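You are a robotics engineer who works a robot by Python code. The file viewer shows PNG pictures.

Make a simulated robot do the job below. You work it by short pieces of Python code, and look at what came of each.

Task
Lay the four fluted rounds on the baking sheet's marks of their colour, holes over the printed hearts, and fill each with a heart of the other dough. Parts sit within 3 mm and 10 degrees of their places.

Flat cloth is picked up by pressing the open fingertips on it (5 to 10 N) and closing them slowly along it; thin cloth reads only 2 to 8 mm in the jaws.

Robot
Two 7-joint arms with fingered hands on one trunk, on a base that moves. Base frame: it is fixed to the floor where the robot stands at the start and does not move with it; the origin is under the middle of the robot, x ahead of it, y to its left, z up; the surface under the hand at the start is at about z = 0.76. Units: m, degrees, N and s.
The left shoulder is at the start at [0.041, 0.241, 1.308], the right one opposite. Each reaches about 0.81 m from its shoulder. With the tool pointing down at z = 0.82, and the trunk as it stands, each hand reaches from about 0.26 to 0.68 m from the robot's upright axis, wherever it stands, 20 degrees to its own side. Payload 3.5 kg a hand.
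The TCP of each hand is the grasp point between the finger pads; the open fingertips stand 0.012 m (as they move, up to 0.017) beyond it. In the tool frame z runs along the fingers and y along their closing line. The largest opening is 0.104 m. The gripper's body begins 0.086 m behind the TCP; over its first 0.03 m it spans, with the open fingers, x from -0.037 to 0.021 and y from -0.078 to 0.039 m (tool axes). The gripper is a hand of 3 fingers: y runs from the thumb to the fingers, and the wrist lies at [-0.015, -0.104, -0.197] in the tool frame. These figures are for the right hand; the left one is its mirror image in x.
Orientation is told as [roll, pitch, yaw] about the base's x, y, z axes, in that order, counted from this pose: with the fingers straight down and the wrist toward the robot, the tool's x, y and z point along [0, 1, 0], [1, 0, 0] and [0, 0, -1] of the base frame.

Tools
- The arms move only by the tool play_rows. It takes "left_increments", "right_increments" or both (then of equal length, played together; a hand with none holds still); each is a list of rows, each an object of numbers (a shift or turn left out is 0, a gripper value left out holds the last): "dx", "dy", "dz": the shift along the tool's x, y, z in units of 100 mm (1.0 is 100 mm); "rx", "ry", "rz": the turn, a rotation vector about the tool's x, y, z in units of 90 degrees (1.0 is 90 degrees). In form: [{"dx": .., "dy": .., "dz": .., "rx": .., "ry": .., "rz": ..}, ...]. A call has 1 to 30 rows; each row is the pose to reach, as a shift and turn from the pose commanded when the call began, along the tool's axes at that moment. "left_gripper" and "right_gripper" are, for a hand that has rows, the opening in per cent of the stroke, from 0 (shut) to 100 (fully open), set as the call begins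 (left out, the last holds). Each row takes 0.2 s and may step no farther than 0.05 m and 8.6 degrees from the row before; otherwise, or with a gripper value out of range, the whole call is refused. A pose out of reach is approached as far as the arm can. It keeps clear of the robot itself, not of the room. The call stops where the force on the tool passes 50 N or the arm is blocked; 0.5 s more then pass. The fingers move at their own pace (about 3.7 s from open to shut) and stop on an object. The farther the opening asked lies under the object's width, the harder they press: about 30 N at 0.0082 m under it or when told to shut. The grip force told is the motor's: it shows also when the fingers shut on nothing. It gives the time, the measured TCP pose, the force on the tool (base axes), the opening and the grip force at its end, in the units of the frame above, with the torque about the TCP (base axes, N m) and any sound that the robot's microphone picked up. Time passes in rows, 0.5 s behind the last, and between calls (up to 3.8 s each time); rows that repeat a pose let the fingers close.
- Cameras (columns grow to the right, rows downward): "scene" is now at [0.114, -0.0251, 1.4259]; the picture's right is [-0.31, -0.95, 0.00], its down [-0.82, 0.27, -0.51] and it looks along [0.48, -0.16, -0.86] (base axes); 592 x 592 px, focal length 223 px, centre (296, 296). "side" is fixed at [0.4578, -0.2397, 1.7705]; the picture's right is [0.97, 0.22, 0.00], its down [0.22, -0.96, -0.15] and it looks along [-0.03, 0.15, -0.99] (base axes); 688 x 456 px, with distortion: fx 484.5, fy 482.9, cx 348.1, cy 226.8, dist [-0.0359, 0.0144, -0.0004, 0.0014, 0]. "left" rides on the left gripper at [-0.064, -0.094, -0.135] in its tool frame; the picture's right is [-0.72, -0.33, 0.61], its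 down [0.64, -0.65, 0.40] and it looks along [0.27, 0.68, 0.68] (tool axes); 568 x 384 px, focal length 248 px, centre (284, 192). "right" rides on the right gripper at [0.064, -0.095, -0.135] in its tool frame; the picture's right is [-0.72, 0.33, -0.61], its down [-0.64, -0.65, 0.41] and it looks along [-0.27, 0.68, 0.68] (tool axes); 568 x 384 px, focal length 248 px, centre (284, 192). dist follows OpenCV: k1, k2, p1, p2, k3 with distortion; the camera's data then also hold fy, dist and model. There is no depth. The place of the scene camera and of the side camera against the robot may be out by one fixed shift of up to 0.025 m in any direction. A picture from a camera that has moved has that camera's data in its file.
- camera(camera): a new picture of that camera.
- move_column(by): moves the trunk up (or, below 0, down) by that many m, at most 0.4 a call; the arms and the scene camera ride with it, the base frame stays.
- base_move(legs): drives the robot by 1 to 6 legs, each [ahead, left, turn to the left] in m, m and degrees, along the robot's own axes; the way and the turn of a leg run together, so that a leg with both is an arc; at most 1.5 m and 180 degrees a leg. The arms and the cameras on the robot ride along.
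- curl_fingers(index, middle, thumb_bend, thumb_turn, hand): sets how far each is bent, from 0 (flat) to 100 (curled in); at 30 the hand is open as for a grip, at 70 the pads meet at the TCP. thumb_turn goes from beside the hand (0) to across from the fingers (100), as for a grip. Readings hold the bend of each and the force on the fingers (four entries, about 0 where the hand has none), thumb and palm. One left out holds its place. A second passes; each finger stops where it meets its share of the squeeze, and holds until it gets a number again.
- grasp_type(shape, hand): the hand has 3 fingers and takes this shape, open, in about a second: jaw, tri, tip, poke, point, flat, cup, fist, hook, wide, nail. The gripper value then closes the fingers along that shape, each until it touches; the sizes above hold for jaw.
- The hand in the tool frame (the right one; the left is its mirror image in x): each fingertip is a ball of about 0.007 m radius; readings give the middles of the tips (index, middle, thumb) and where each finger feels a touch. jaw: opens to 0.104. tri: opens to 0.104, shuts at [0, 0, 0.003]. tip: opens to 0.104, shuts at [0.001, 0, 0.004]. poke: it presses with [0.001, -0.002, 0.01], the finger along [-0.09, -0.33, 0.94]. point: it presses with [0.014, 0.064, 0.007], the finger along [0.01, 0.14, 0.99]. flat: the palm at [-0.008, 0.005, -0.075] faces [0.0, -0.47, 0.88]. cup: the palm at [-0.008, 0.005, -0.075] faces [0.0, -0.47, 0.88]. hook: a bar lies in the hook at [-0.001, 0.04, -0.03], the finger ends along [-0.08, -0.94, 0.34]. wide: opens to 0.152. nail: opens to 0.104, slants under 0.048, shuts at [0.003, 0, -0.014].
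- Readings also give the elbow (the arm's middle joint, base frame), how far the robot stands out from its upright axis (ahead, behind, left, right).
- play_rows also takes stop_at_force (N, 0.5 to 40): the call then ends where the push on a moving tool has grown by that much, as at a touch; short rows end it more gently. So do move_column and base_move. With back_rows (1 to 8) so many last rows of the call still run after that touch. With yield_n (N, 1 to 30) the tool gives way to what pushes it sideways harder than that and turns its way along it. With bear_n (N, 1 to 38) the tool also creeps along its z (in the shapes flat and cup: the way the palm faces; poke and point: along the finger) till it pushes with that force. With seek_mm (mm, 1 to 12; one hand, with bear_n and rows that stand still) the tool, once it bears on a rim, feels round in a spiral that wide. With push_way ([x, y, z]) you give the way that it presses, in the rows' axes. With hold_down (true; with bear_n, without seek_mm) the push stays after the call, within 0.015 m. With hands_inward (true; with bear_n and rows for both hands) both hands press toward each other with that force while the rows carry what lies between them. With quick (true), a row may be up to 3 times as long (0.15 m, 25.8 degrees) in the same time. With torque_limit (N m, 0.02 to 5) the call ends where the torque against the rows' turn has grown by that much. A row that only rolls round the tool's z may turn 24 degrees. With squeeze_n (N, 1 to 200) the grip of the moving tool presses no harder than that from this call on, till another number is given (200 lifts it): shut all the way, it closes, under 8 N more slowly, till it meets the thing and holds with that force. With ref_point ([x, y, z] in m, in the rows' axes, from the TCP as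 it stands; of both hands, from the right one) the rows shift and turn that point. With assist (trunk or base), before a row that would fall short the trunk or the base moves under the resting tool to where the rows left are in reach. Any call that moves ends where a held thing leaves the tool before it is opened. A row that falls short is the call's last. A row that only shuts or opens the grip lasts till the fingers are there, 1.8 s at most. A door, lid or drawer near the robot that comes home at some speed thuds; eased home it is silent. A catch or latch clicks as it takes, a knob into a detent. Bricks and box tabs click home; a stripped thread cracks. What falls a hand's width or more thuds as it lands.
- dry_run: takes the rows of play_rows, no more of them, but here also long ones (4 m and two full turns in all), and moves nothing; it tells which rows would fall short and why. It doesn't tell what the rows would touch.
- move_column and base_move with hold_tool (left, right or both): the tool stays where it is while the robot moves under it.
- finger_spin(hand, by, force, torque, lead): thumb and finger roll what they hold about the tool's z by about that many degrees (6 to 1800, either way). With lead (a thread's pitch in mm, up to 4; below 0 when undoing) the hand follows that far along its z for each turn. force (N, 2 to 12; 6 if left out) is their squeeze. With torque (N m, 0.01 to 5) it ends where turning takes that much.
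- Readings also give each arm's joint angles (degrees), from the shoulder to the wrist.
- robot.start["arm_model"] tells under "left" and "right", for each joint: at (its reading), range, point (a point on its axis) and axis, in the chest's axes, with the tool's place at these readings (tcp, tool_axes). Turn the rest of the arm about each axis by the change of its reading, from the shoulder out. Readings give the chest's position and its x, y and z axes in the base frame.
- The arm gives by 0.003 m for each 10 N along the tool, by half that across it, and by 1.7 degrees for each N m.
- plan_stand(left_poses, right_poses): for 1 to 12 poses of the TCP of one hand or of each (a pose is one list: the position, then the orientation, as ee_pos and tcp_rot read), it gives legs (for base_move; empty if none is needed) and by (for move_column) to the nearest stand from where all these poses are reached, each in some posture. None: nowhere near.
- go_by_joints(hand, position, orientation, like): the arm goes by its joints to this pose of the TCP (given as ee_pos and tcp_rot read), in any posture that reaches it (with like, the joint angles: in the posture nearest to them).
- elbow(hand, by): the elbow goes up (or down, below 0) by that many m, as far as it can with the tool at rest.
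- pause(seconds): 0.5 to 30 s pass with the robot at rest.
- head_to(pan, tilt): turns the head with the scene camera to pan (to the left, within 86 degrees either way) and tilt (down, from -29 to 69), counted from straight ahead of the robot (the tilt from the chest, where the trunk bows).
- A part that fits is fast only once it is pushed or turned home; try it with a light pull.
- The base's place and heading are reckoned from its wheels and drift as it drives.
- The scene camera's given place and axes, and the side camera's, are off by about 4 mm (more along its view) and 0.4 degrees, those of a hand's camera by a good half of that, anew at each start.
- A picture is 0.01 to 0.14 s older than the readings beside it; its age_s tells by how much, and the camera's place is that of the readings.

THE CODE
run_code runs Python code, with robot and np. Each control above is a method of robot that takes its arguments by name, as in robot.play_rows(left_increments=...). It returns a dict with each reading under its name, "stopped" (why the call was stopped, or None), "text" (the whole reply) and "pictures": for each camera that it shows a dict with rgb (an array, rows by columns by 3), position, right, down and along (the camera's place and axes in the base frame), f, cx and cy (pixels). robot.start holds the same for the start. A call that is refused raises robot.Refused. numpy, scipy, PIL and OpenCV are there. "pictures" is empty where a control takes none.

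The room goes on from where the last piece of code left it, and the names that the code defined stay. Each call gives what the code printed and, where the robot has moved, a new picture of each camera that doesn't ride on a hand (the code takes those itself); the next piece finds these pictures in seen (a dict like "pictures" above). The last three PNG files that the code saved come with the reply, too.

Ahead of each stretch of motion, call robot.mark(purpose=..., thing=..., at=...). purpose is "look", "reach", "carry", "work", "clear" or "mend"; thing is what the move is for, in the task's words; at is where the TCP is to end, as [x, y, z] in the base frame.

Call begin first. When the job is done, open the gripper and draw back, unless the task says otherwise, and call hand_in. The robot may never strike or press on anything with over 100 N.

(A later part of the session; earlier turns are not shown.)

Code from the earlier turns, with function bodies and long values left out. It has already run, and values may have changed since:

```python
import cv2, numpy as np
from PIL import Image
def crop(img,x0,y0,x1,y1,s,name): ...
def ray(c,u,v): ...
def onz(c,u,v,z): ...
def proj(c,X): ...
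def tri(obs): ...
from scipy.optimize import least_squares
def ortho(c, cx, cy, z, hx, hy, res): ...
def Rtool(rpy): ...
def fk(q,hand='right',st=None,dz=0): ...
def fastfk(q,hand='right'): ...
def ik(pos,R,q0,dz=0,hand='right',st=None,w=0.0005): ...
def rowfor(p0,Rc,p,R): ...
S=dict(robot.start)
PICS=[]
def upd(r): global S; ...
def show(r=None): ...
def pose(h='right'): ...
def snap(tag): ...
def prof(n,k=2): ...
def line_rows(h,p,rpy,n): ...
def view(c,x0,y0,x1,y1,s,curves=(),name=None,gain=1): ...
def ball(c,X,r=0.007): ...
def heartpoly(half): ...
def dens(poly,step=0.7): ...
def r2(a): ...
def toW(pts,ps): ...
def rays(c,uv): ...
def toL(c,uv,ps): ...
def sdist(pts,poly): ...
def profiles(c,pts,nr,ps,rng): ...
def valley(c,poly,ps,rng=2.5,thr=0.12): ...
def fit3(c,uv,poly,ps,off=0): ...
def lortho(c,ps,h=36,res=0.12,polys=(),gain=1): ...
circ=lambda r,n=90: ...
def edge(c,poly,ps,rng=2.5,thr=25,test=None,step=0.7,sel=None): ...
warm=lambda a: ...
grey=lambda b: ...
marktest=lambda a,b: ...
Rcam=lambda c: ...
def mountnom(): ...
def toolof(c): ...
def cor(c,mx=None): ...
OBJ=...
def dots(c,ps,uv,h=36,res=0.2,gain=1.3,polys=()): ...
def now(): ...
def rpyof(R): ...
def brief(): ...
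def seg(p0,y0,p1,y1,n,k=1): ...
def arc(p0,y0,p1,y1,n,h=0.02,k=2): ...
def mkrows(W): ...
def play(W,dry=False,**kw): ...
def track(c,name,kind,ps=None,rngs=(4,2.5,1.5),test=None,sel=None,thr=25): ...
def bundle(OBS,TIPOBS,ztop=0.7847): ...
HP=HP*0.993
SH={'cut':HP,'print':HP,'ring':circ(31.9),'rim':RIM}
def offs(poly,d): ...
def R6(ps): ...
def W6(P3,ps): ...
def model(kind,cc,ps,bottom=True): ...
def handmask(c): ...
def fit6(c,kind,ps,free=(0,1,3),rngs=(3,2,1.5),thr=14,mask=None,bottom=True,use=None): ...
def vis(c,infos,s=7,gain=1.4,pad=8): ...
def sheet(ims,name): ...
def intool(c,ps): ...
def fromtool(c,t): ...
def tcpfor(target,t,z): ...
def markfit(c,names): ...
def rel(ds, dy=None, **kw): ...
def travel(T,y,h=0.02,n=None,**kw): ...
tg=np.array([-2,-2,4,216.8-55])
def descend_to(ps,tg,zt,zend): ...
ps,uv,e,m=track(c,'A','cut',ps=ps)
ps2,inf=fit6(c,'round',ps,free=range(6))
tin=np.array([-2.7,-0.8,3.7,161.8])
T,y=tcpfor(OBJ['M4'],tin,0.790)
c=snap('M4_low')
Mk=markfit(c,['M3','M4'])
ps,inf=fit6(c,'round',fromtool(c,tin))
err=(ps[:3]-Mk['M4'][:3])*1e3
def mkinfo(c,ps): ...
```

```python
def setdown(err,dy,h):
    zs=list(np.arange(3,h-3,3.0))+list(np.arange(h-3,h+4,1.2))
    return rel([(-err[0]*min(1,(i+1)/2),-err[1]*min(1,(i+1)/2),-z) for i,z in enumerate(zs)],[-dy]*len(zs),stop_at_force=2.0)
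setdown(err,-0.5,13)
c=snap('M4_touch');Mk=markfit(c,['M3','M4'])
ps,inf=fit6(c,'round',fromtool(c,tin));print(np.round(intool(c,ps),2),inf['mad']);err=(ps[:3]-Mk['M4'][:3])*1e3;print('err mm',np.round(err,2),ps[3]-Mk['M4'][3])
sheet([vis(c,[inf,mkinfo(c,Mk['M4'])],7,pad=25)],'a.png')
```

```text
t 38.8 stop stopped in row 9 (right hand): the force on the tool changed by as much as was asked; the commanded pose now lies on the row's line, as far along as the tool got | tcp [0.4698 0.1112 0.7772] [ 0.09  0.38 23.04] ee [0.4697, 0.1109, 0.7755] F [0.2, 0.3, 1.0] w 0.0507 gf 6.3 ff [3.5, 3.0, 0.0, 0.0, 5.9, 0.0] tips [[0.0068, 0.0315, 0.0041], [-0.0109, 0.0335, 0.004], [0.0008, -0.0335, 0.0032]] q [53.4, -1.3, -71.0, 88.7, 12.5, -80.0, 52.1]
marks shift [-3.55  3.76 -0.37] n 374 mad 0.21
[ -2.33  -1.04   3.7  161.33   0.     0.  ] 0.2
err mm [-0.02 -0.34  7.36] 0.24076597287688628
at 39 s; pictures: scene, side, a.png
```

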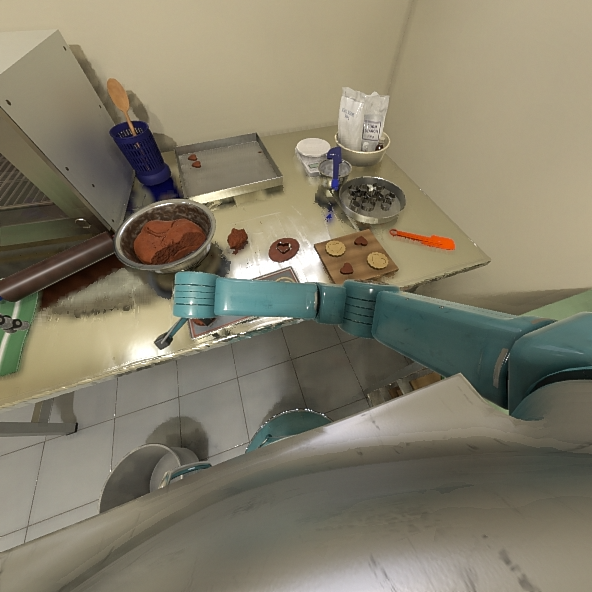

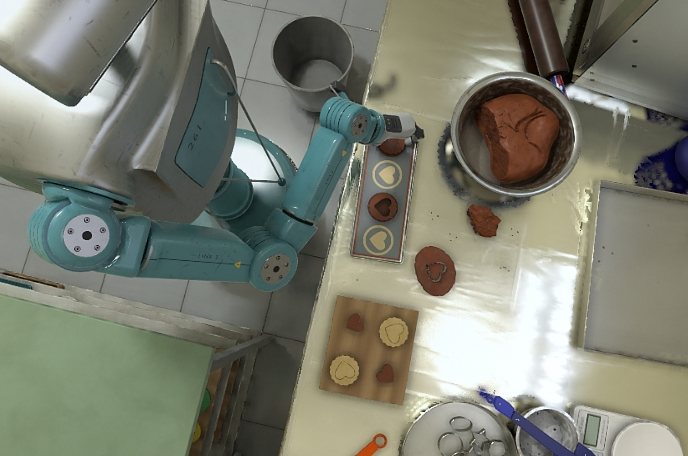

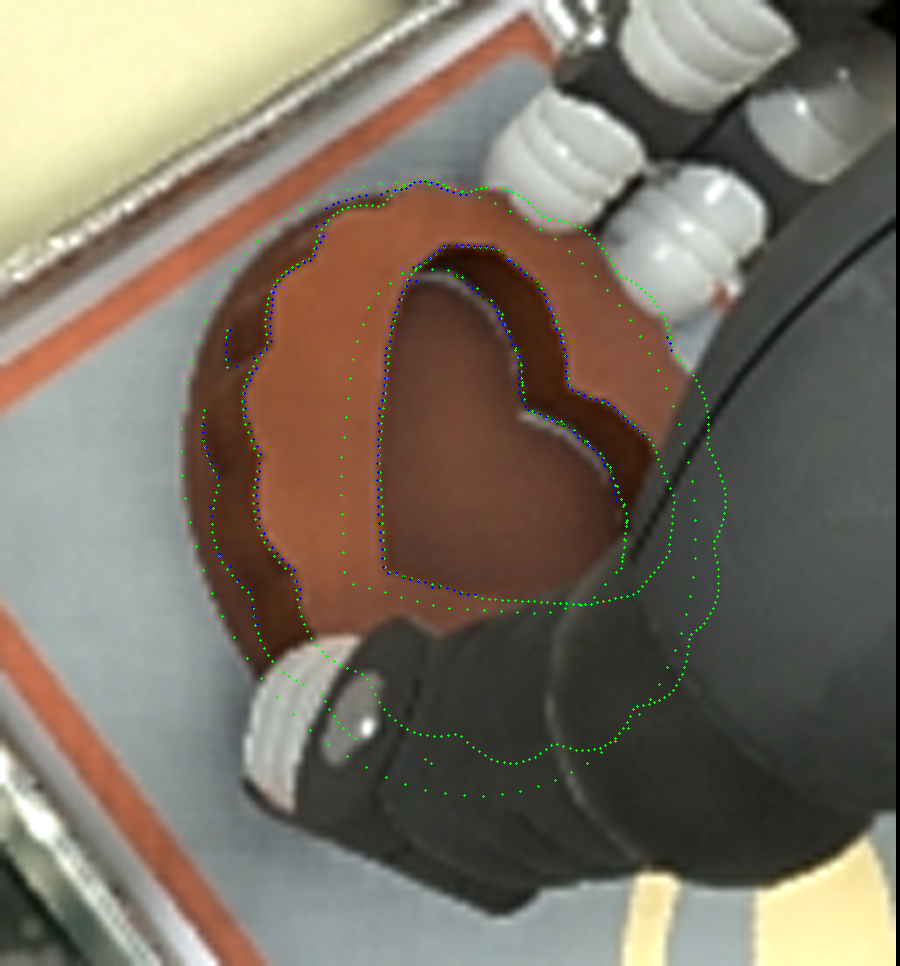

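```python
def release(thing,g=63):
    p,R=now();robot.mark(purpose='clear',thing=thing,at=[float(p[0]),float(p[1]),float(p[2]+0.036)])
    upd(robot.play_rows(right_increments=[{}],right_gripper=g));brief()
    rel([(0,0,z) for z in (3,10,22,36)])
release('brown fluted round')
c=snap('M4_left');Mk=markfit(c,['M3'])
ps,inf=fit6(c,'round',Mk['M4']+[0,0,0.008,0]);print('err mm',np.round((ps[:3]-Mk['M4'][:3])*1e3,2),ps[3]-Mk['M4'][3],inf['mad']);im1=vis(c,[inf],6,pad=20)
tg=np.array([-2.3,-1.2,3.7,158.0])
T,y=tcpfor(OBJ['C'],tg,0.812)
robot.mark(purpose='reach',thing='near pale fluted round',at=[float(T[0]),float(T[1]),0.789])
travel(T,y,h=0.025,right_gripper=70)
c=snap('C_high')
ps,uv,e,m=track(c,'C','cut');print(np.round(ps,4),len(uv),e,m,np.round(intool(c,ps),2))
ps2,inf=fit6(c,'rim',ps);print(np.round(ps2,4),inf['mad'])
sheet([im1,vis(c,[inf],6,pad=20)],'a.png')
```

```text
t 40.0 stop None | tcp [0.4698 0.1113 0.7772] [ 0.09  0.38 23.04] ee [0.4697, 0.1109, 0.7755] F [0.0, -1.0, 0.3] w 0.0687 gf 0.1 ff [0.0, 0.7, 0.0, 0.0, 0.0, 0.1] tips [[0.0071, 0.0398, 0.0042], [-0.011, 0.0418, 0.0037], [0.0001, -0.0405, 0.003]] q [53.4, -1.3, -71.0, 88.7, 12.5, -80.0, 52.1]
t 41.2 stop None | tcp [0.4699 0.1104 0.8129] [ 0.2   0.48 23.05] ee [0.4695, 0.1113, 0.8142] F [0.4, 0.8, -0.2] w 0.0678 gf 0.2 ff [0.0, 0.0, 0.1, 0.1, 0.0, 0.0] tips [[0.0071, 0.0398, 0.0042], [-0.0108, 0.0391, 0.0035], [0.0001, -0.0405, 0.003]] q [55.7, -1.8, -68.5, 92.8, 14.7, -85.7, 51.1]
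marks shift [-3.27  3.71 -0.09] n 276 mad 0.19
err mm [-0.44 -0.56  8.  ] 0.4590552408881763 0.43
t 44.6 stop None | tcp [ 0.4825 -0.38    0.8129] [  0.41  -0.18 -47.06] ee [0.4817, -0.3781, 0.8097] F [-0.1, -0.9, -0.6] w 0.0741 gf 0.1 ff [0.1, 0.0, 0.0, 0.0, 0.1, 0.1] tips [[0.0062, 0.0427, 0.0034], [-0.0109, 0.0424, 0.0038], [-0.0003, -0.0441, 0.003]] q [29.9, 53.3, -30.3, 117.2, 19.3, -96.1, 81.8]
[  0.4796  -0.3817   0.7851 111.9061] 161 0.10621664817353678 -0.002192065701505829 [ -3.44  -0.83  27.77 158.96]
[  0.4796  -0.3818   0.7851 111.8078   0.       0.    ] 0.1
at 45 s; pictures: scene, side, a.png
```

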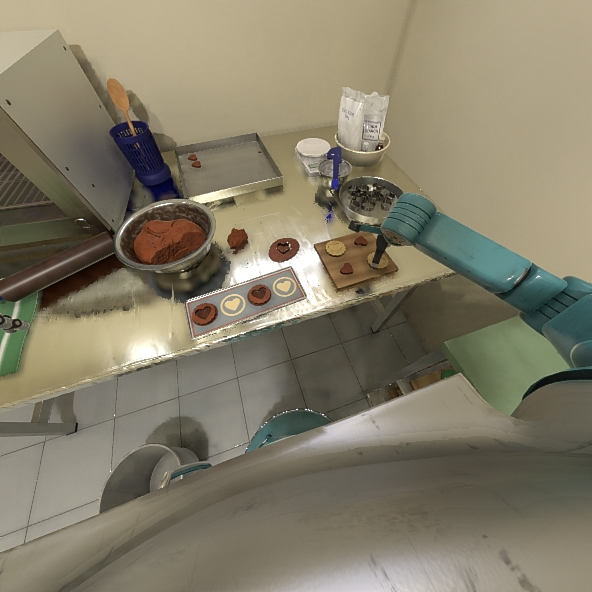

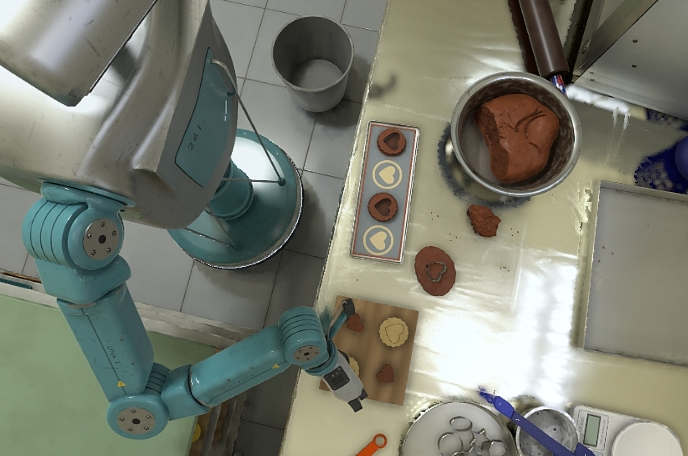

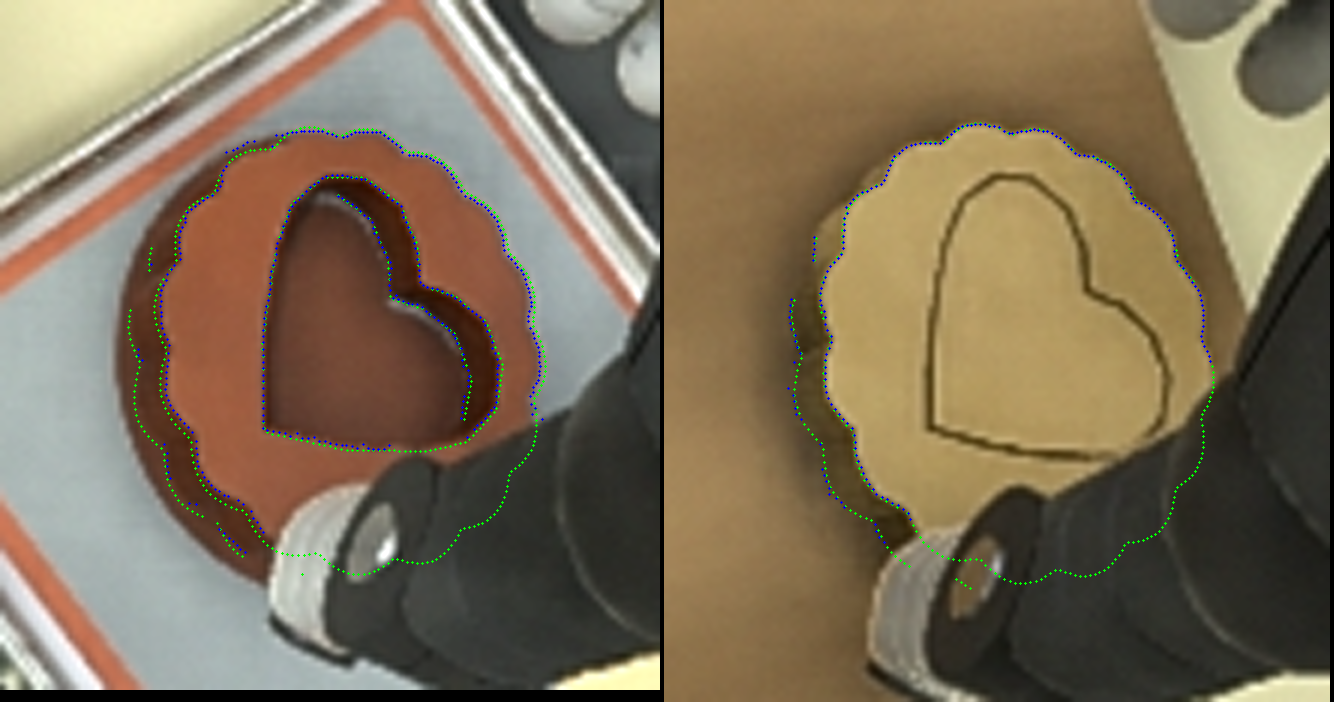

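```python
def pick_round(name,ps,thing,mk):
    descend_to(ps,np.array([-2.3,-1.2,3.7,159]),0.793,0.784);print(S.get('right_touch'))
    c=snap(name+'_touch');ps,uv,e,m=track(c,name,'cut',ps=ps);t0=intool(c,ps);print(np.round(t0,2),e)
    assert now()[0][2]<0.7915
    upd(robot.play_rows(right_increments=[dict(dz=-0.007)]*5,right_gripper=0,squeeze_n=6));brief();print(S.get('right_touch'))
    assert 0.045<S['right_gripper_width']<0.062
    T,y=tcpfor(OBJ[mk],t0,0.7775);robot.mark(purpose='carry',thing=thing,at=[float(v) for v in T])
    upd(robot.play_rows(right_increments=[dict(dz=-z/100) for z in (0.5,2,4.5,8,12,18,26)]));brief();print(S.get('right_touch'))
    c=snap(name+'_lift');ps,inf=fit6(c,'round',fromtool(c,[-2.4,-1.2,3.7,t0[3]]),rngs=(4,3,2,1.5));tin=intool(c,ps)[:4];print(np.round(tin,2),inf['mad'])
    ps2,inf=fit6(c,'round',ps,free=range(6));print('   6dof',np.round(intool(c,ps2),2),inf['n'],inf['mad'],inf['sg'])
    return tin,inf,vis(c,[inf],6,pad=20)
tin,inf,im1=pick_round('C',ps,'near pale fluted round','M3');sheet([im1],'a.png')
assert inf['mad']<0.4 and (inf['K']==3).sum()>20
T,y=tcpfor(OBJ['M3']+[-0.002,0.002,0,0],tin,0.790)
travel(T,y,h=0.03)
c=snap('M3_low')
Mk=markfit(c,['M3'])
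ps,inf=fit6(c,'round',fromtool(c,tin));print(np.round(intool(c,ps),2),inf['mad']);err=(ps[:3]-Mk['M3'][:3])*1e3;print('err mm',np.round(err,2),ps[3]-Mk['M3'][3])
sheet([im1,vis(c,[inf,mkinfo(c,Mk['M3'])],6,pad=25)],'a.png')
```

```text
t 47.2 stop stopped in row 10 (right hand): the force on the tool changed by as much as was asked; the commanded pose now lies on the row's line, as far along as the tool got | tcp [ 0.4834 -0.3793  0.789 ] [ -0.26  -0.18 -47.1 ] ee [0.4822, -0.3792, 0.7887] F [-0.8, 0.6, 1.1] w 0.0742 gf 0.0 ff [0.0, 1.9, 0.0, 0.0, 0.1, 0.0] tips [[0.0062, 0.0427, 0.0034], [-0.0109, 0.0424, 0.0038], [-0.0003, -0.0441, 0.003]] q [28.5, 51.9, -31.8, 114.4, 16.7, -93.5, 82.0]
[None, [-0.0077, 0.0429, 0.0123], None]
[ -2.49  -1.75   3.94 158.94] 0.14228688840371922
t 49.5 stop None | tcp [ 0.4835 -0.3794  0.7891] [ -0.26  -0.11 -47.08] ee [0.4823, -0.3793, 0.7888] F [0.2, 0.0, 0.9] w 0.0499 gf 5.8 ff [3.3, 3.0, 0.0, 0.1, 5.5, 0.0] tips [[0.0063, 0.03, 0.0042], [-0.0111, 0.0311, 0.005], [0.0004, -0.0365, 0.0034]] q [28.6, 51.9, -31.7, 114.4, 16.8, -93.5, 82.0]
[[0.0061, 0.0251, 0.0046], [-0.0087, 0.0254, 0.006], [-0.0014, -0.0304, 0.0029]]
t 51.3 stop None | tcp [ 0.4818 -0.3793  0.8151] [ -0.33  -0.11 -47.06] ee [0.4827, -0.3789, 0.8142] F [0.4, 0.2, -0.3] w 0.0499 gf 6.0 ff [3.8, 2.4, 0.0, 0.1, 6.2, 0.1] tips [[0.0063, 0.03, 0.0042], [-0.0108, 0.03, 0.0044], [0.0009, -0.0356, 0.0028]] q [30.3, 52.8, -30.0, 117.1, 19.2, -97.3, 80.8]
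[[0.0052, 0.0246, 0.0042], [-0.0101, 0.0255, 0.0034], [0.0005, -0.0316, 0.0034]]
[ -2.85  -2.76   3.7  159.57] 0.18
   6dof [ -2.8   -2.69   3.99 159.64  -1.51  -0.92] 251 0.19 [0.1  0.3  0.44 0.23 0.36 0.29]
t 54.4 stop None | tcp [0.4779 0.0381 0.7919] [ 0.1  -0.14 24.86] ee [0.4786, 0.0389, 0.79] F [0.4, -0.6, -0.5] w 0.0499 gf 6.2 ff [3.3, 2.9, 0.0, 0.0, 6.1, 0.0] tips [[0.0063, 0.03, 0.0042], [-0.0108, 0.03, 0.0044], [-0.0001, -0.0372, 0.0034]] q [51.0, 11.1, -65.7, 101.8, 16.4, -80.6, 46.0]
marks shift [-1.92  1.01 -0.07] n 151 mad 0.1
[ -3.43  -2.64   3.7  159.05   0.     0.  ] 0.27
err mm [ 0.85 -1.02 22.08] -0.5296823414944072
at 54 s; pictures: scene, side, a.png
```

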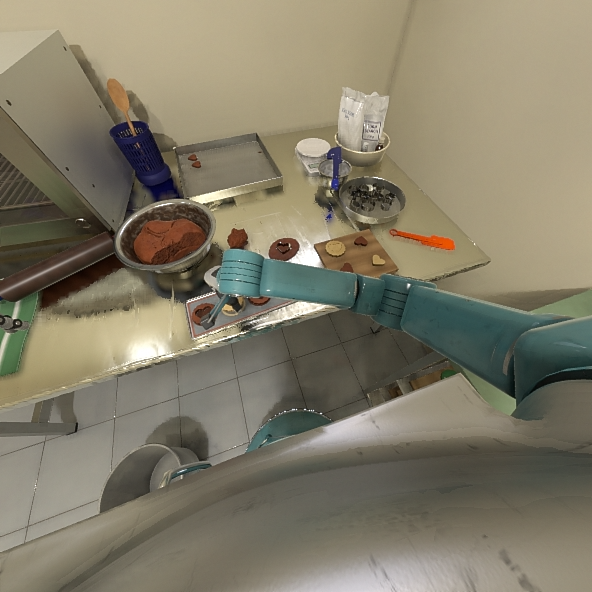

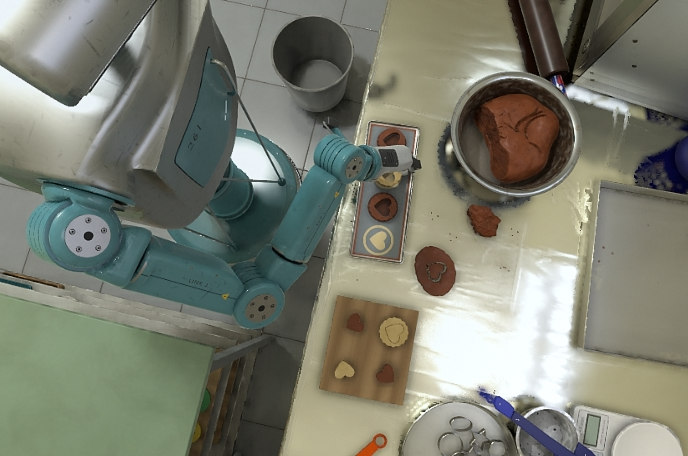

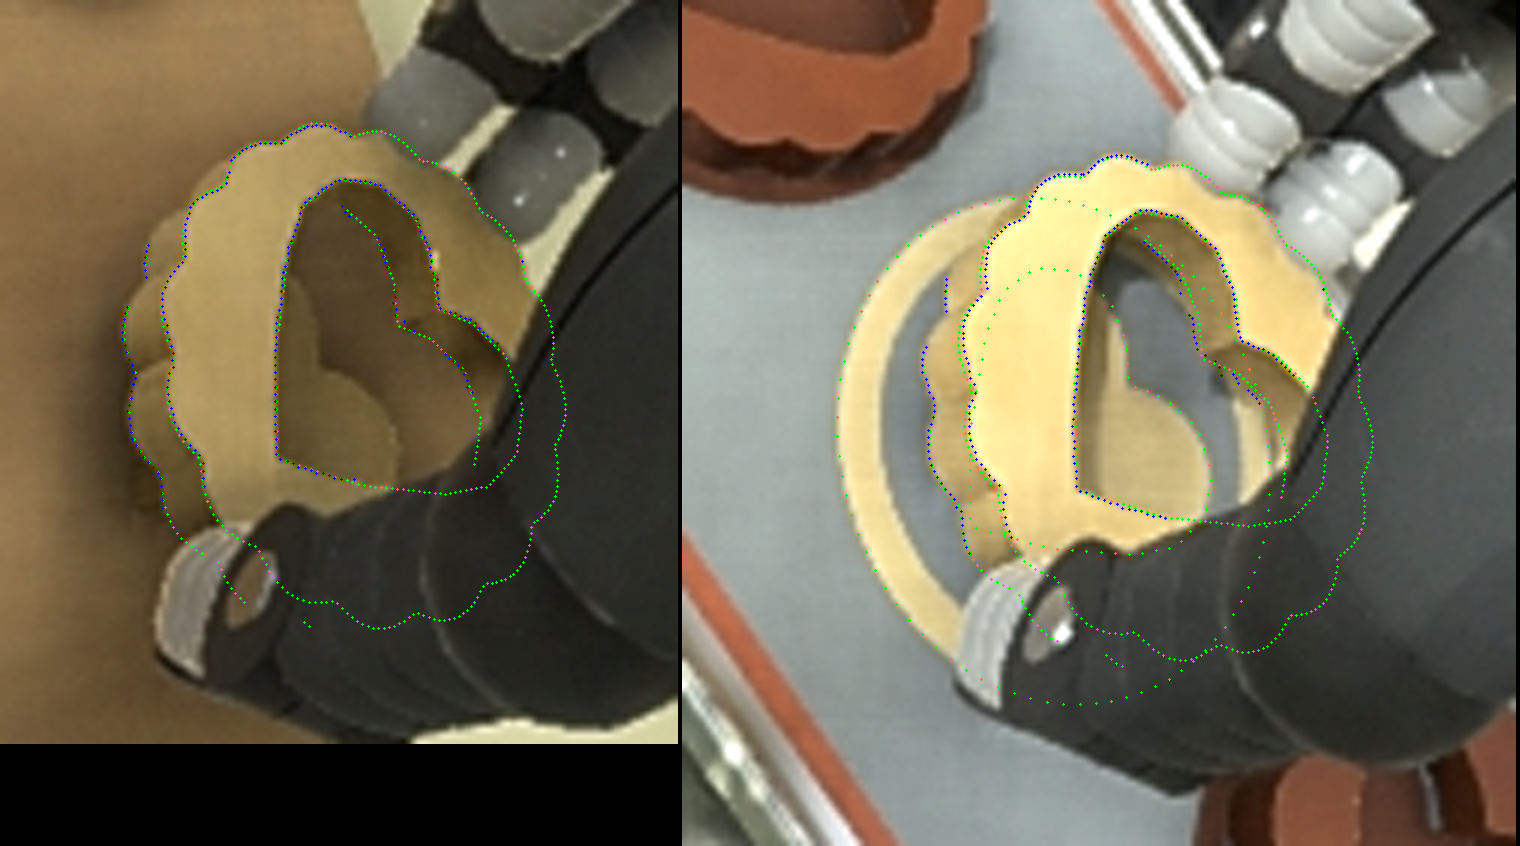

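```python
setdown(err+[0.2,-0.2,0],-0.4,14)
c=snap('M3_touch');Mk=markfit(c,['M3'])
ps,inf=fit6(c,'round',fromtool(c,tin));print(np.round(intool(c,ps),2),inf['mad']);err=(ps[:3]-Mk['M3'][:3])*1e3;print('err mm',np.round(err,2),ps[3]-Mk['M3'][3])
sheet([vis(c,[inf,mkinfo(c,Mk['M3'])],7,pad=25,gain=1.1)],'a.png')
```

```text
t 56.8 stop stopped in row 9 (right hand): the force on the tool changed by as much as was asked; the commanded pose now lies on the row's line, as far along as the tool got | tcp [0.477  0.0401 0.7775] [ 0.18 -0.18 25.34] ee [0.4769, 0.0401, 0.7759] F [-0.7, -0.2, 0.5] w 0.0503 gf 5.8 ff [3.2, 3.2, 0.0, 0.0, 6.3, 0.0] tips [[0.005, 0.0287, 0.0041], [-0.0108, 0.03, 0.0044], [-0.0001, -0.0372, 0.0034]] q [49.9, 11.2, -66.3, 100.3, 15.4, -78.2, 45.7]
marks shift [-1.87  1.98  0.  ] n 98 mad 0.07
[ -3.28  -2.87   3.7  158.94   0.     0.  ] 0.21
err mm [-0.3   0.03  7.66] -0.2303957210407077
at 57 s; pictures: scene, side, a.png
```

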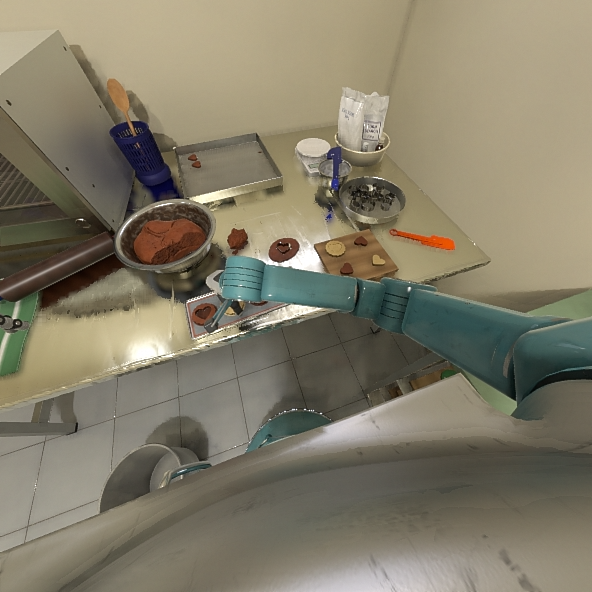

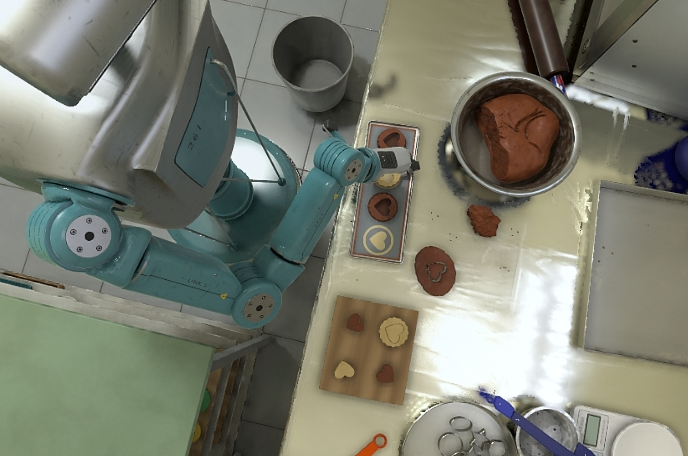

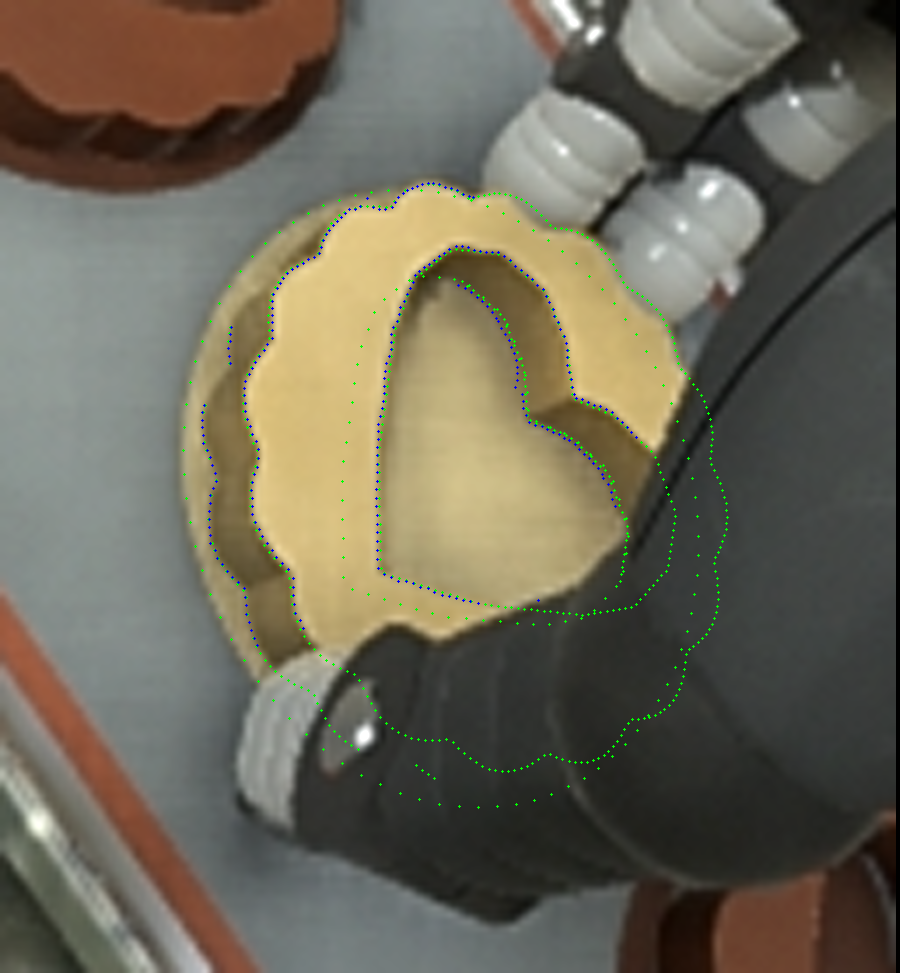

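```python
release('pale fluted round')
c=snap('M3_left');Mk=markfit(c,['M3','M4'])
ps,inf=fit6(c,'round',Mk['M3']+[0,0,0.008,0]);print('err mm',np.round((ps[:3]-Mk['M3'][:3])*1e3,2),ps[3]-Mk['M3'][3],inf['mad']);im1=vis(c,[inf,mkinfo(c,Mk['M3'])],6,pad=20,gain=1.1)
tg=np.array([-2.3,-1.2,3.7,159.0])
T,y=tcpfor(OBJ['B'],tg,0.812)
robot.mark(purpose='reach',thing='far pale fluted round',at=[float(T[0]),float(T[1]),0.789])
travel(T,y,h=0.03,right_gripper=70)
c=snap('B_high')
ps,uv,e,m=track(c,'B','cut');print(np.round(ps,4),len(uv),e,m,np.round(intool(c,ps),2))
ps2,inf=fit6(c,'rim',ps);print(np.round(ps2,4),inf['mad'])
sheet([im1,vis(c,[inf],6,pad=20)],'a.png')
```

```text
t 58.0 stop None | tcp [0.477  0.0401 0.7775] [ 0.2  -0.19 25.34] ee [0.4769, 0.0402, 0.7759] F [0.2, -0.4, 0.4] w 0.0683 gf 0.1 ff [0.0, 0.5, 0.0, 0.1, 0.0, 0.1] tips [[0.0067, 0.0384, 0.0039], [-0.0109, 0.0432, 0.0041], [0.0006, -0.042, 0.0019]] q [49.9, 11.2, -66.3, 100.3, 15.4, -78.2, 45.7]
t 59.2 stop None | tcp [0.4776 0.0389 0.8134] [ 0.06 -0.16 25.26] ee [0.4771, 0.0415, 0.8102] F [-0.3, -0.1, -0.7] w 0.0663 gf 0.1 ff [0.1, 0.1, 0.0, 0.0, 0.1, 0.0] tips [[0.0062, 0.0401, 0.0044], [-0.0107, 0.04, 0.0039], [0.0001, -0.0412, 0.0029]] q [52.3, 10.8, -64.1, 104.2, 17.9, -83.8, 45.1]
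marks shift [4.   1.8  1.99] n 290 mad 0.23
err mm [-3.12 -0.04  8.  ] -2.2820250431995532 0.19
t 61.9 stop None | tcp [ 0.5603 -0.2804  0.8111] [0.32 0.1  7.83] ee [0.56, -0.2823, 0.8104] F [-0.2, 0.5, 0.5] w 0.074 gf 0.0 ff [0.1, 0.1, 0.1, 0.1, 0.0, 0.0] tips [[0.0061, 0.0435, 0.0037], [-0.0109, 0.0433, 0.0043], [0.0005, -0.0442, 0.0034]] q [45.3, 49.6, -42.1, 102.8, 40.3, -65.1, 32.0]
[  0.5584  -0.2842   0.7851 166.5912] 156 0.17022003044968728 -0.1079827947696993 [ -3.66  -2.35  26.   158.76]
[  0.5585  -0.2846   0.7851 166.6203   0.       0.    ] 0.18
at 62 s; pictures: scene, side, a.png
```

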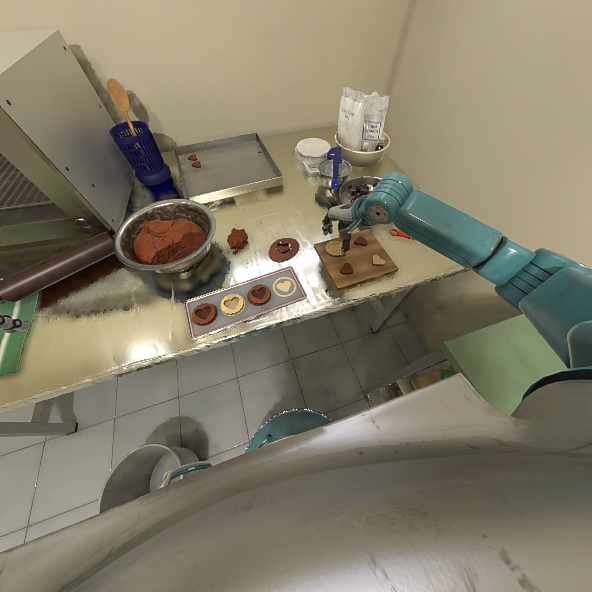

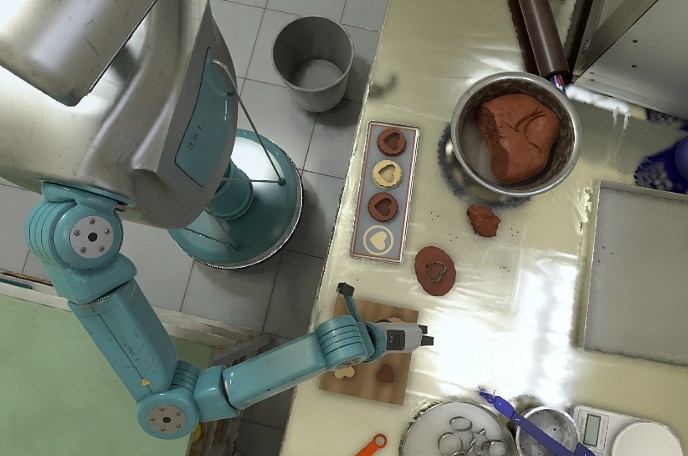

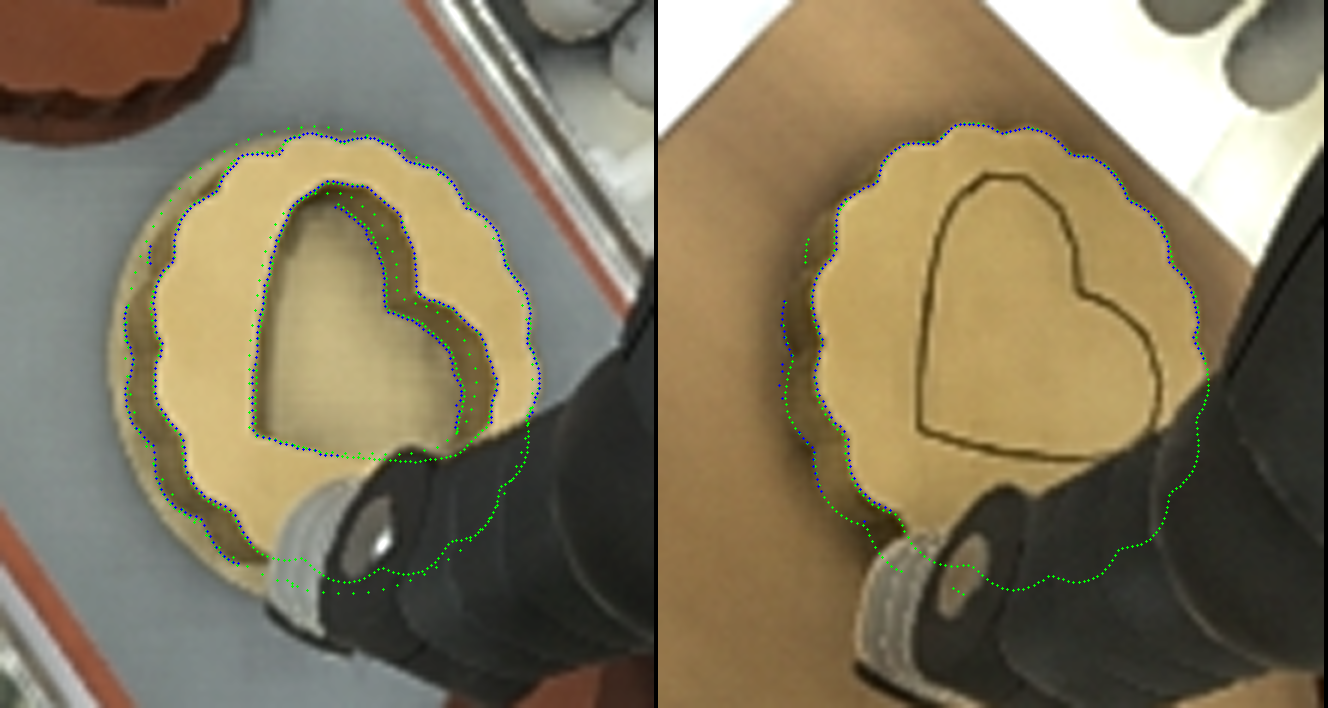

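```python
tin,inf,im1=pick_round('B',ps,'far pale fluted round','M1');sheet([im1],'a.png')
assert inf['mad']<0.4 and (inf['K']==3).sum()>15
T,y=tcpfor(OBJ['M1']+[-0.002,0.0015,0,0],tin,0.790)
travel(T,y,h=0.03)
c=snap('M1_low')
Mk=markfit(c,['M1'])
ps,inf=fit6(c,'round',fromtool(c,tin));print(np.round(intool(c,ps),2),inf['mad']);err=(ps[:3]-Mk['M1'][:3])*1e3;print('err mm',np.round(err,2),ps[3]-Mk['M1'][3])
sheet([im1,vis(c,[inf,mkinfo(c,Mk['M1'])],6,pad=25,gain=1.1)],'a.png')
```

```text
t 64.3 stop stopped in row 10 (right hand): the force on the tool changed by as much as was asked; the commanded pose now lies on the row's line, as far along as the tool got | tcp [ 0.5593 -0.2843  0.7885] [-0.29  0.08  7.37] ee [0.5593, -0.2829, 0.7871] F [-0.7, -0.8, -0.6] w 0.074 gf 0.1 ff [0.0, 0.0, 0.1, 0.1, 0.4, 0.0] tips [[0.0061, 0.0435, 0.0037], [-0.0109, 0.0433, 0.0043], [-0.0004, -0.0446, 0.0029]] q [43.2, 48.7, -42.8, 100.9, 37.7, -62.4, 32.2]
[None, None, [0.0037, -0.0494, 0.0105]]
[ -1.43  -0.47   3.43 159.42] 0.09453705025885614
t 68.6 stop None | tcp [ 0.5595 -0.2835  0.7893] [-0.36  0.07  7.35] ee [0.5588, -0.2832, 0.7878] F [-0.5, 0.7, 1.1] w 0.0553 gf 5.8 ff [3.1, 1.4, 0.0, 0.0, 5.0, 0.0] tips [[0.0057, 0.0403, 0.004], [-0.0108, 0.0412, 0.0042], [-0.0004, -0.0262, 0.0034]] q [43.2, 48.8, -42.8, 101.1, 37.6, -62.5, 32.3]
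[[0.0048, 0.0349, 0.004], [-0.0085, 0.0368, 0.0053], [-0.0005, -0.0225, 0.0037]]
t 70.4 stop None | tcp [ 0.5591 -0.2828  0.8165] [-0.28 -0.07  7.38] ee [0.5585, -0.2829, 0.8144] F [0.2, -1.5, -0.6] w 0.0553 gf 6.2 ff [3.2, 1.3, 0.0, 0.0, 4.3, 0.0] tips [[0.0057, 0.0403, 0.004], [-0.0108, 0.0412, 0.0042], [-0.0004, -0.0262, 0.0034]] q [45.2, 49.7, -41.6, 103.7, 39.7, -66.1, 32.4]
[[0.0056, 0.0349, 0.0048], [-0.0101, 0.0347, 0.0034], [-0.0005, -0.0216, 0.0031]]
[ -4.77   0.77   3.71 163.17] 0.45
   6dof [ -2.47  -4.09  -4.07 162.66   2.58  -3.15] 128 0.38 [0.75 0.24 1.03 0.49 0.91 0.51]
Traceback (most recent call last):
  File "code31", line 3, in <module>
    assert inf['mad']<0.4 and (inf['K']==3).sum()>15
           ^^^^^^^^^^^^^^^^^^^^^^^^^^^^^^^^^^^^^^^^^
AssertionError
at 70 s; pictures: scene, side, a.png
```

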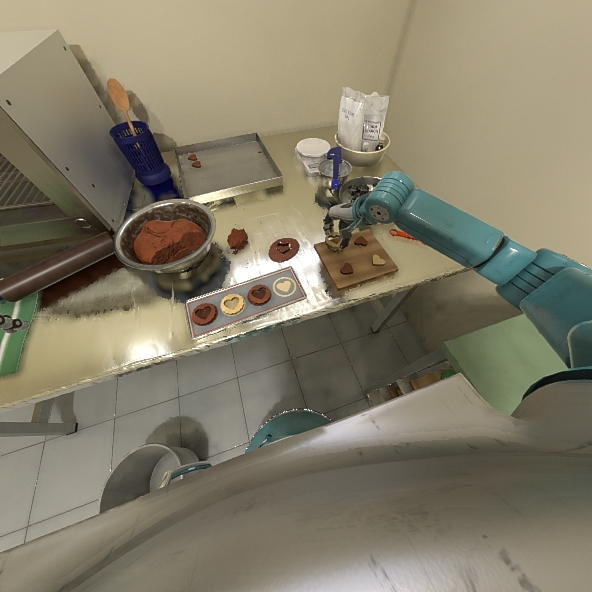

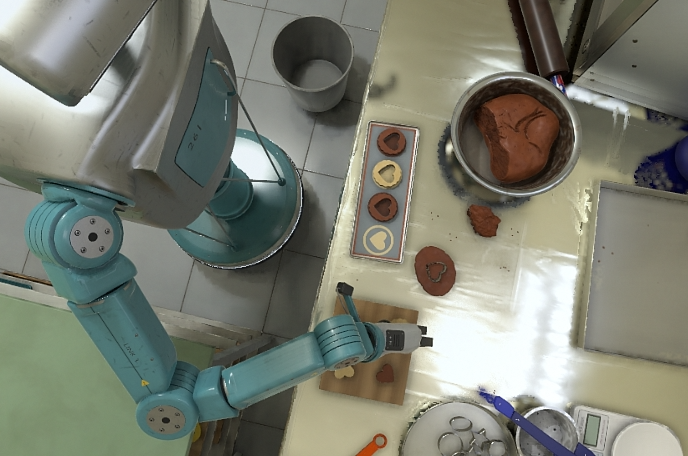

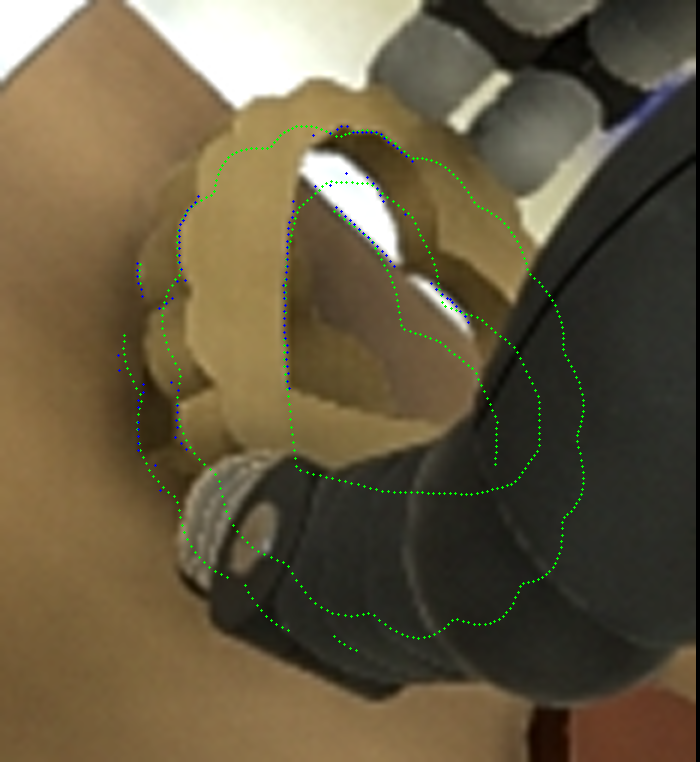

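```python
c=PICS[-1]
ps,inf=fit6(c,'round',fromtool(c,[-2.4,7.5,4,159]),rngs=(4,3,2,1.5));tin=intool(c,ps)[:4];print(np.round(tin,2),inf['mad'])
ps2,inf2=fit6(c,'round',ps,free=range(6));print('   6dof',np.round(intool(c,ps2),2),inf2['n'],inf2['mad'],inf2['sg']);im1=vis(c,[inf2],6,pad=20);sheet([im1],'a.png')
assert inf2['mad']<0.3 and np.abs(ps2[4:]).max()<4
T,y=tcpfor(OBJ['M1']+[-0.002,0.0015,0,0],tin,0.790)
robot.mark(purpose='carry',thing='far pale fluted round',at=[float(T[0]),float(T[1]),0.778])
travel(T,y,h=0.03)
c=snap('M1_low')
Mk=markfit(c,['M1'])
ps,inf=fit6(c,'round',fromtool(c,tin));print(np.round(intool(c,ps),2),inf['mad']);err=(ps[:3]-Mk['M1'][:3])*1e3;print('err mm',np.round(err,2),ps[3]-Mk['M1'][3])
sheet([im1,vis(c,[inf,mkinfo(c,Mk['M1'])],6,pad=25,gain=1.1)],'a.png')
```

```text
[ -2.36   8.13   4.   160.21] 0.22
   6dof [ -2.3    8.1    3.9  160.2   -0.18  -0.7 ] 280 0.21 [0.34 0.12 0.46 0.23 0.33 0.26]
t 72.2 stop None | tcp [ 0.4783 -0.1072  0.7859] [-0.02  0.15 24.16] ee [0.4789, -0.1085, 0.7866] F [-0.5, -0.1, 0.3] w 0.0553 gf 5.9 ff [3.1, 1.3, 0.1, 0.1, 4.2, 0.0] tips [[0.0057, 0.0403, 0.004], [-0.0108, 0.0412, 0.0042], [-0.0004, -0.0262, 0.0034]] q [42.3, 34.7, -53.5, 116.3, 25.8, -74.2, 36.8]
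marks shift [ 4.18  2.48 -5.66] n 119 mad 0.14
[ -2.39   8.22   4.   160.22   0.     0.  ] 0.19
err mm [ 0.44  0.37 15.74] 5.539750688950988
at 72 s; pictures: scene, side, a.png
```

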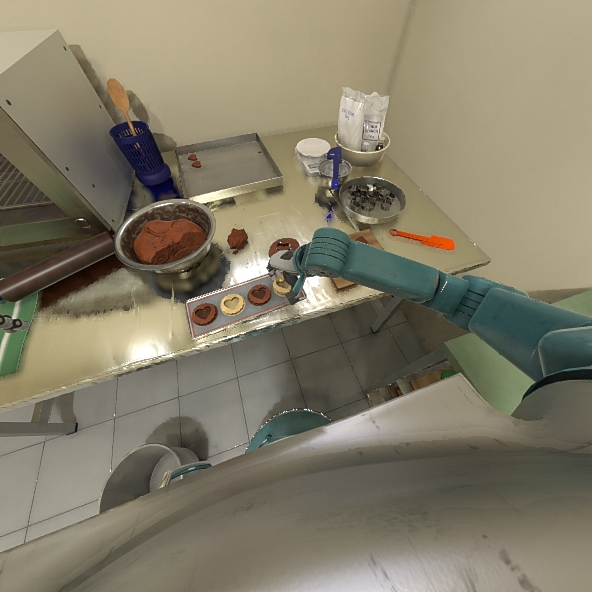

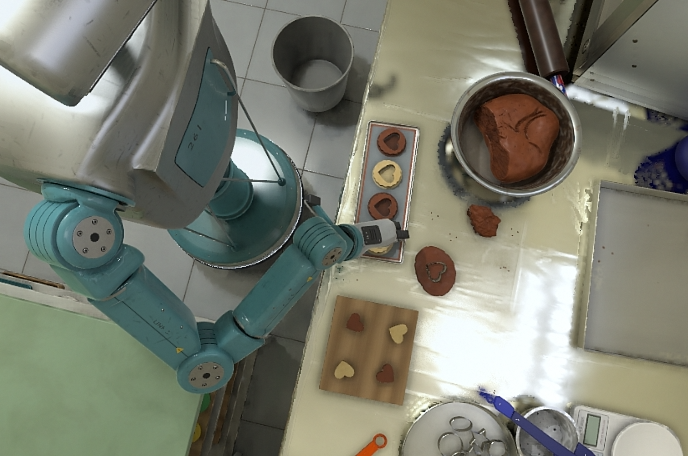

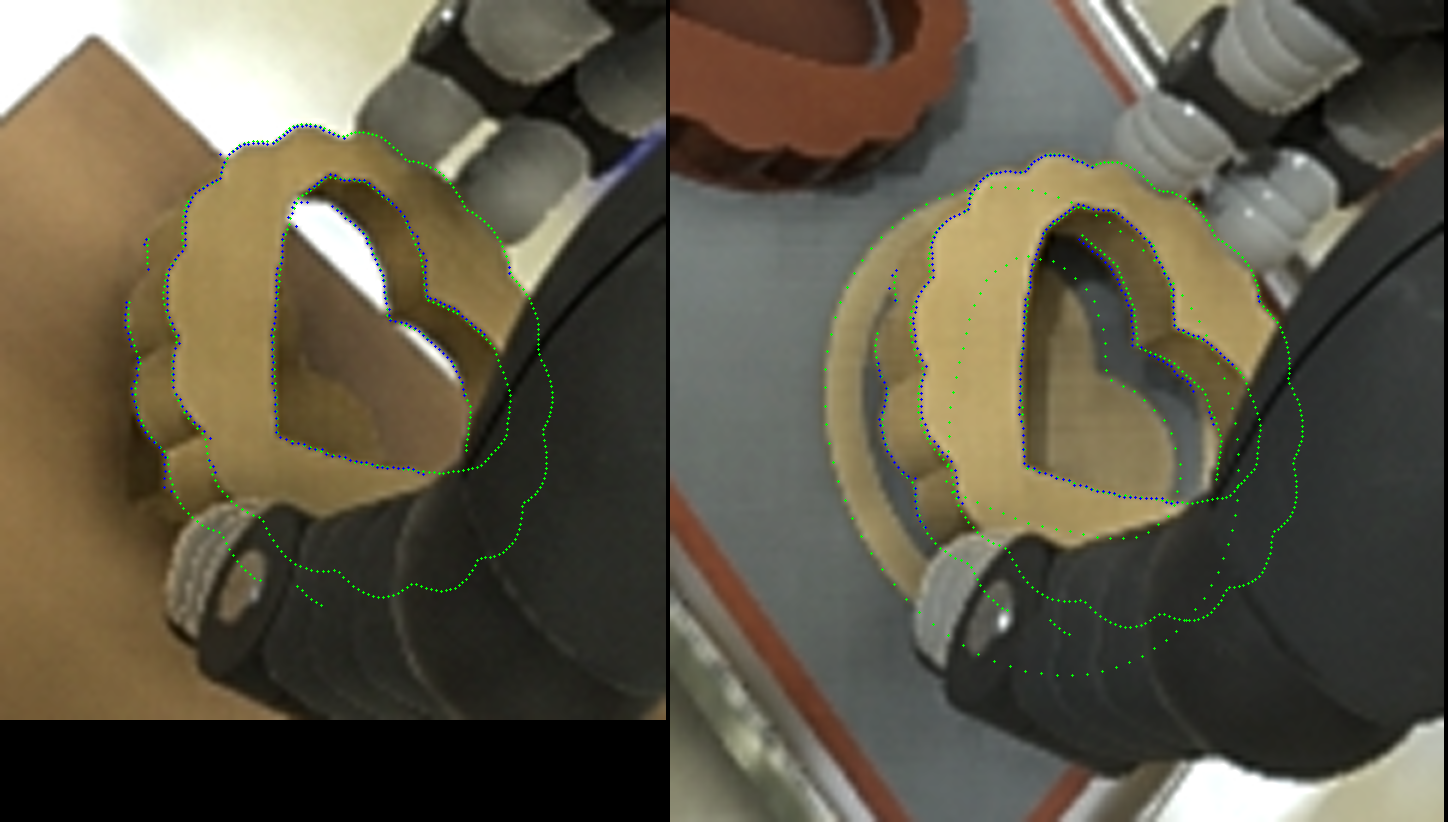

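```python
def markfit(c,names,x0=(-2,1.5),kinds=('print','ring'),near=False,rngs=(4,2.5,1.5)):
    cc=cor(c);m=handmask(c);x=np.array(x0,float)
    ps=lambda n,x:OBJ[n]+np.r_[x[:2]/1e3,0,0]
    def selnear(n):
        d=(cc['position']-OBJ[n][:3])[:2]@r2(OBJ[n][3]);d/=np.linalg.norm(d);return (lambda p,nr:nr@d>0.2) if near else None
    for rg in rngs:
        U=[(n,k,edge(cc,SH[k],ps(n,x),rg,test=marktest,sel=selnear(n))) for n in names for k in kinds]
        U=[(n,k,uv[m[np.int32(uv[:,1]),np.int32(uv[:,0])]==0]) for n,k,uv in U if len(uv)]
        s=least_squares(lambda x:np.concatenate([sdist(toL(cc,uv,ps(n,x)),SH[k]) for n,k,uv in U if len(uv)]),x,loss='cauchy',f_scale=.5);x=s.x
    print('marks shift',np.round(x,2),'n',len(s.fun),'mad',np.round(np.median(np.abs(s.fun)),2))
    return {n:ps(n,x) for n in ['M1','M2','M3','M4']}
c=snap('M1_low2');brief()
Mk=markfit(c,['M1'])
ps,inf=fit6(c,'round',fromtool(c,tin));err=(ps[:3]-Mk['M1'][:3])*1e3;print('err mm',np.round(err,2),ps[3]-Mk['M1'][3])
assert np.abs(err[:2]).max()<3
setdown(err,0,err[2]-7.7)
c=snap('M1_touch');Mk=markfit(c,['M1'],kinds=('ring',),near=True)
ps,inf=fit6(c,'round',fromtool(c,tin));print(np.round(intool(c,ps),2),inf['mad']);err=(ps[:3]-Mk['M1'][:3])*1e3;print('err mm',np.round(err,2),ps[3]-Mk['M1'][3])
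sheet([vis(c,[inf,mkinfo(c,Mk['M1'])],7,pad=25,gain=1.1)],'a.png')
```

```text
t 72.2 stop None | tcp [ 0.4783 -0.1072  0.7859] [-0.02  0.15 24.16] ee [0.4789, -0.1085, 0.7866] F [-0.5, -0.1, 0.3] w 0.0553 gf 5.9 ff [3.1, 1.3, 0.1, 0.1, 4.2, 0.0] tips [[0.0057, 0.0403, 0.004], [-0.0108, 0.0412, 0.0042], [-0.0004, -0.0262, 0.0034]] q [42.3, 34.7, -53.5, 116.3, 25.8, -74.2, 36.8]
marks shift [-3.21  2.1 ] n 134 mad 0.27
err mm [ 0.75  0.54 15.74] -0.08573270648642506
t 73.8 stop None | tcp [ 0.479  -0.1096  0.7782] [ 0.    0.17 24.24] ee [0.4788, -0.1089, 0.7759] F [-0.7, -0.1, -0.4] w 0.0553 gf 5.7 ff [3.0, 1.2, 0.0, 0.0, 4.1, 0.0] tips [[0.0057, 0.0403, 0.004], [-0.0108, 0.0412, 0.0042], [-0.0004, -0.0262, 0.0034]] q [42.2, 35.4, -54.9, 115.4, 25.2, -72.2, 37.5]
marks shift [-0.62  1.55] n 69 mad 0.08
[ -2.34   8.14   4.   160.05   0.     0.  ] 0.2
err mm [-1.28 -1.31  8.07] -0.22431293321383805
at 74 s; pictures: scene, side, a.png
```

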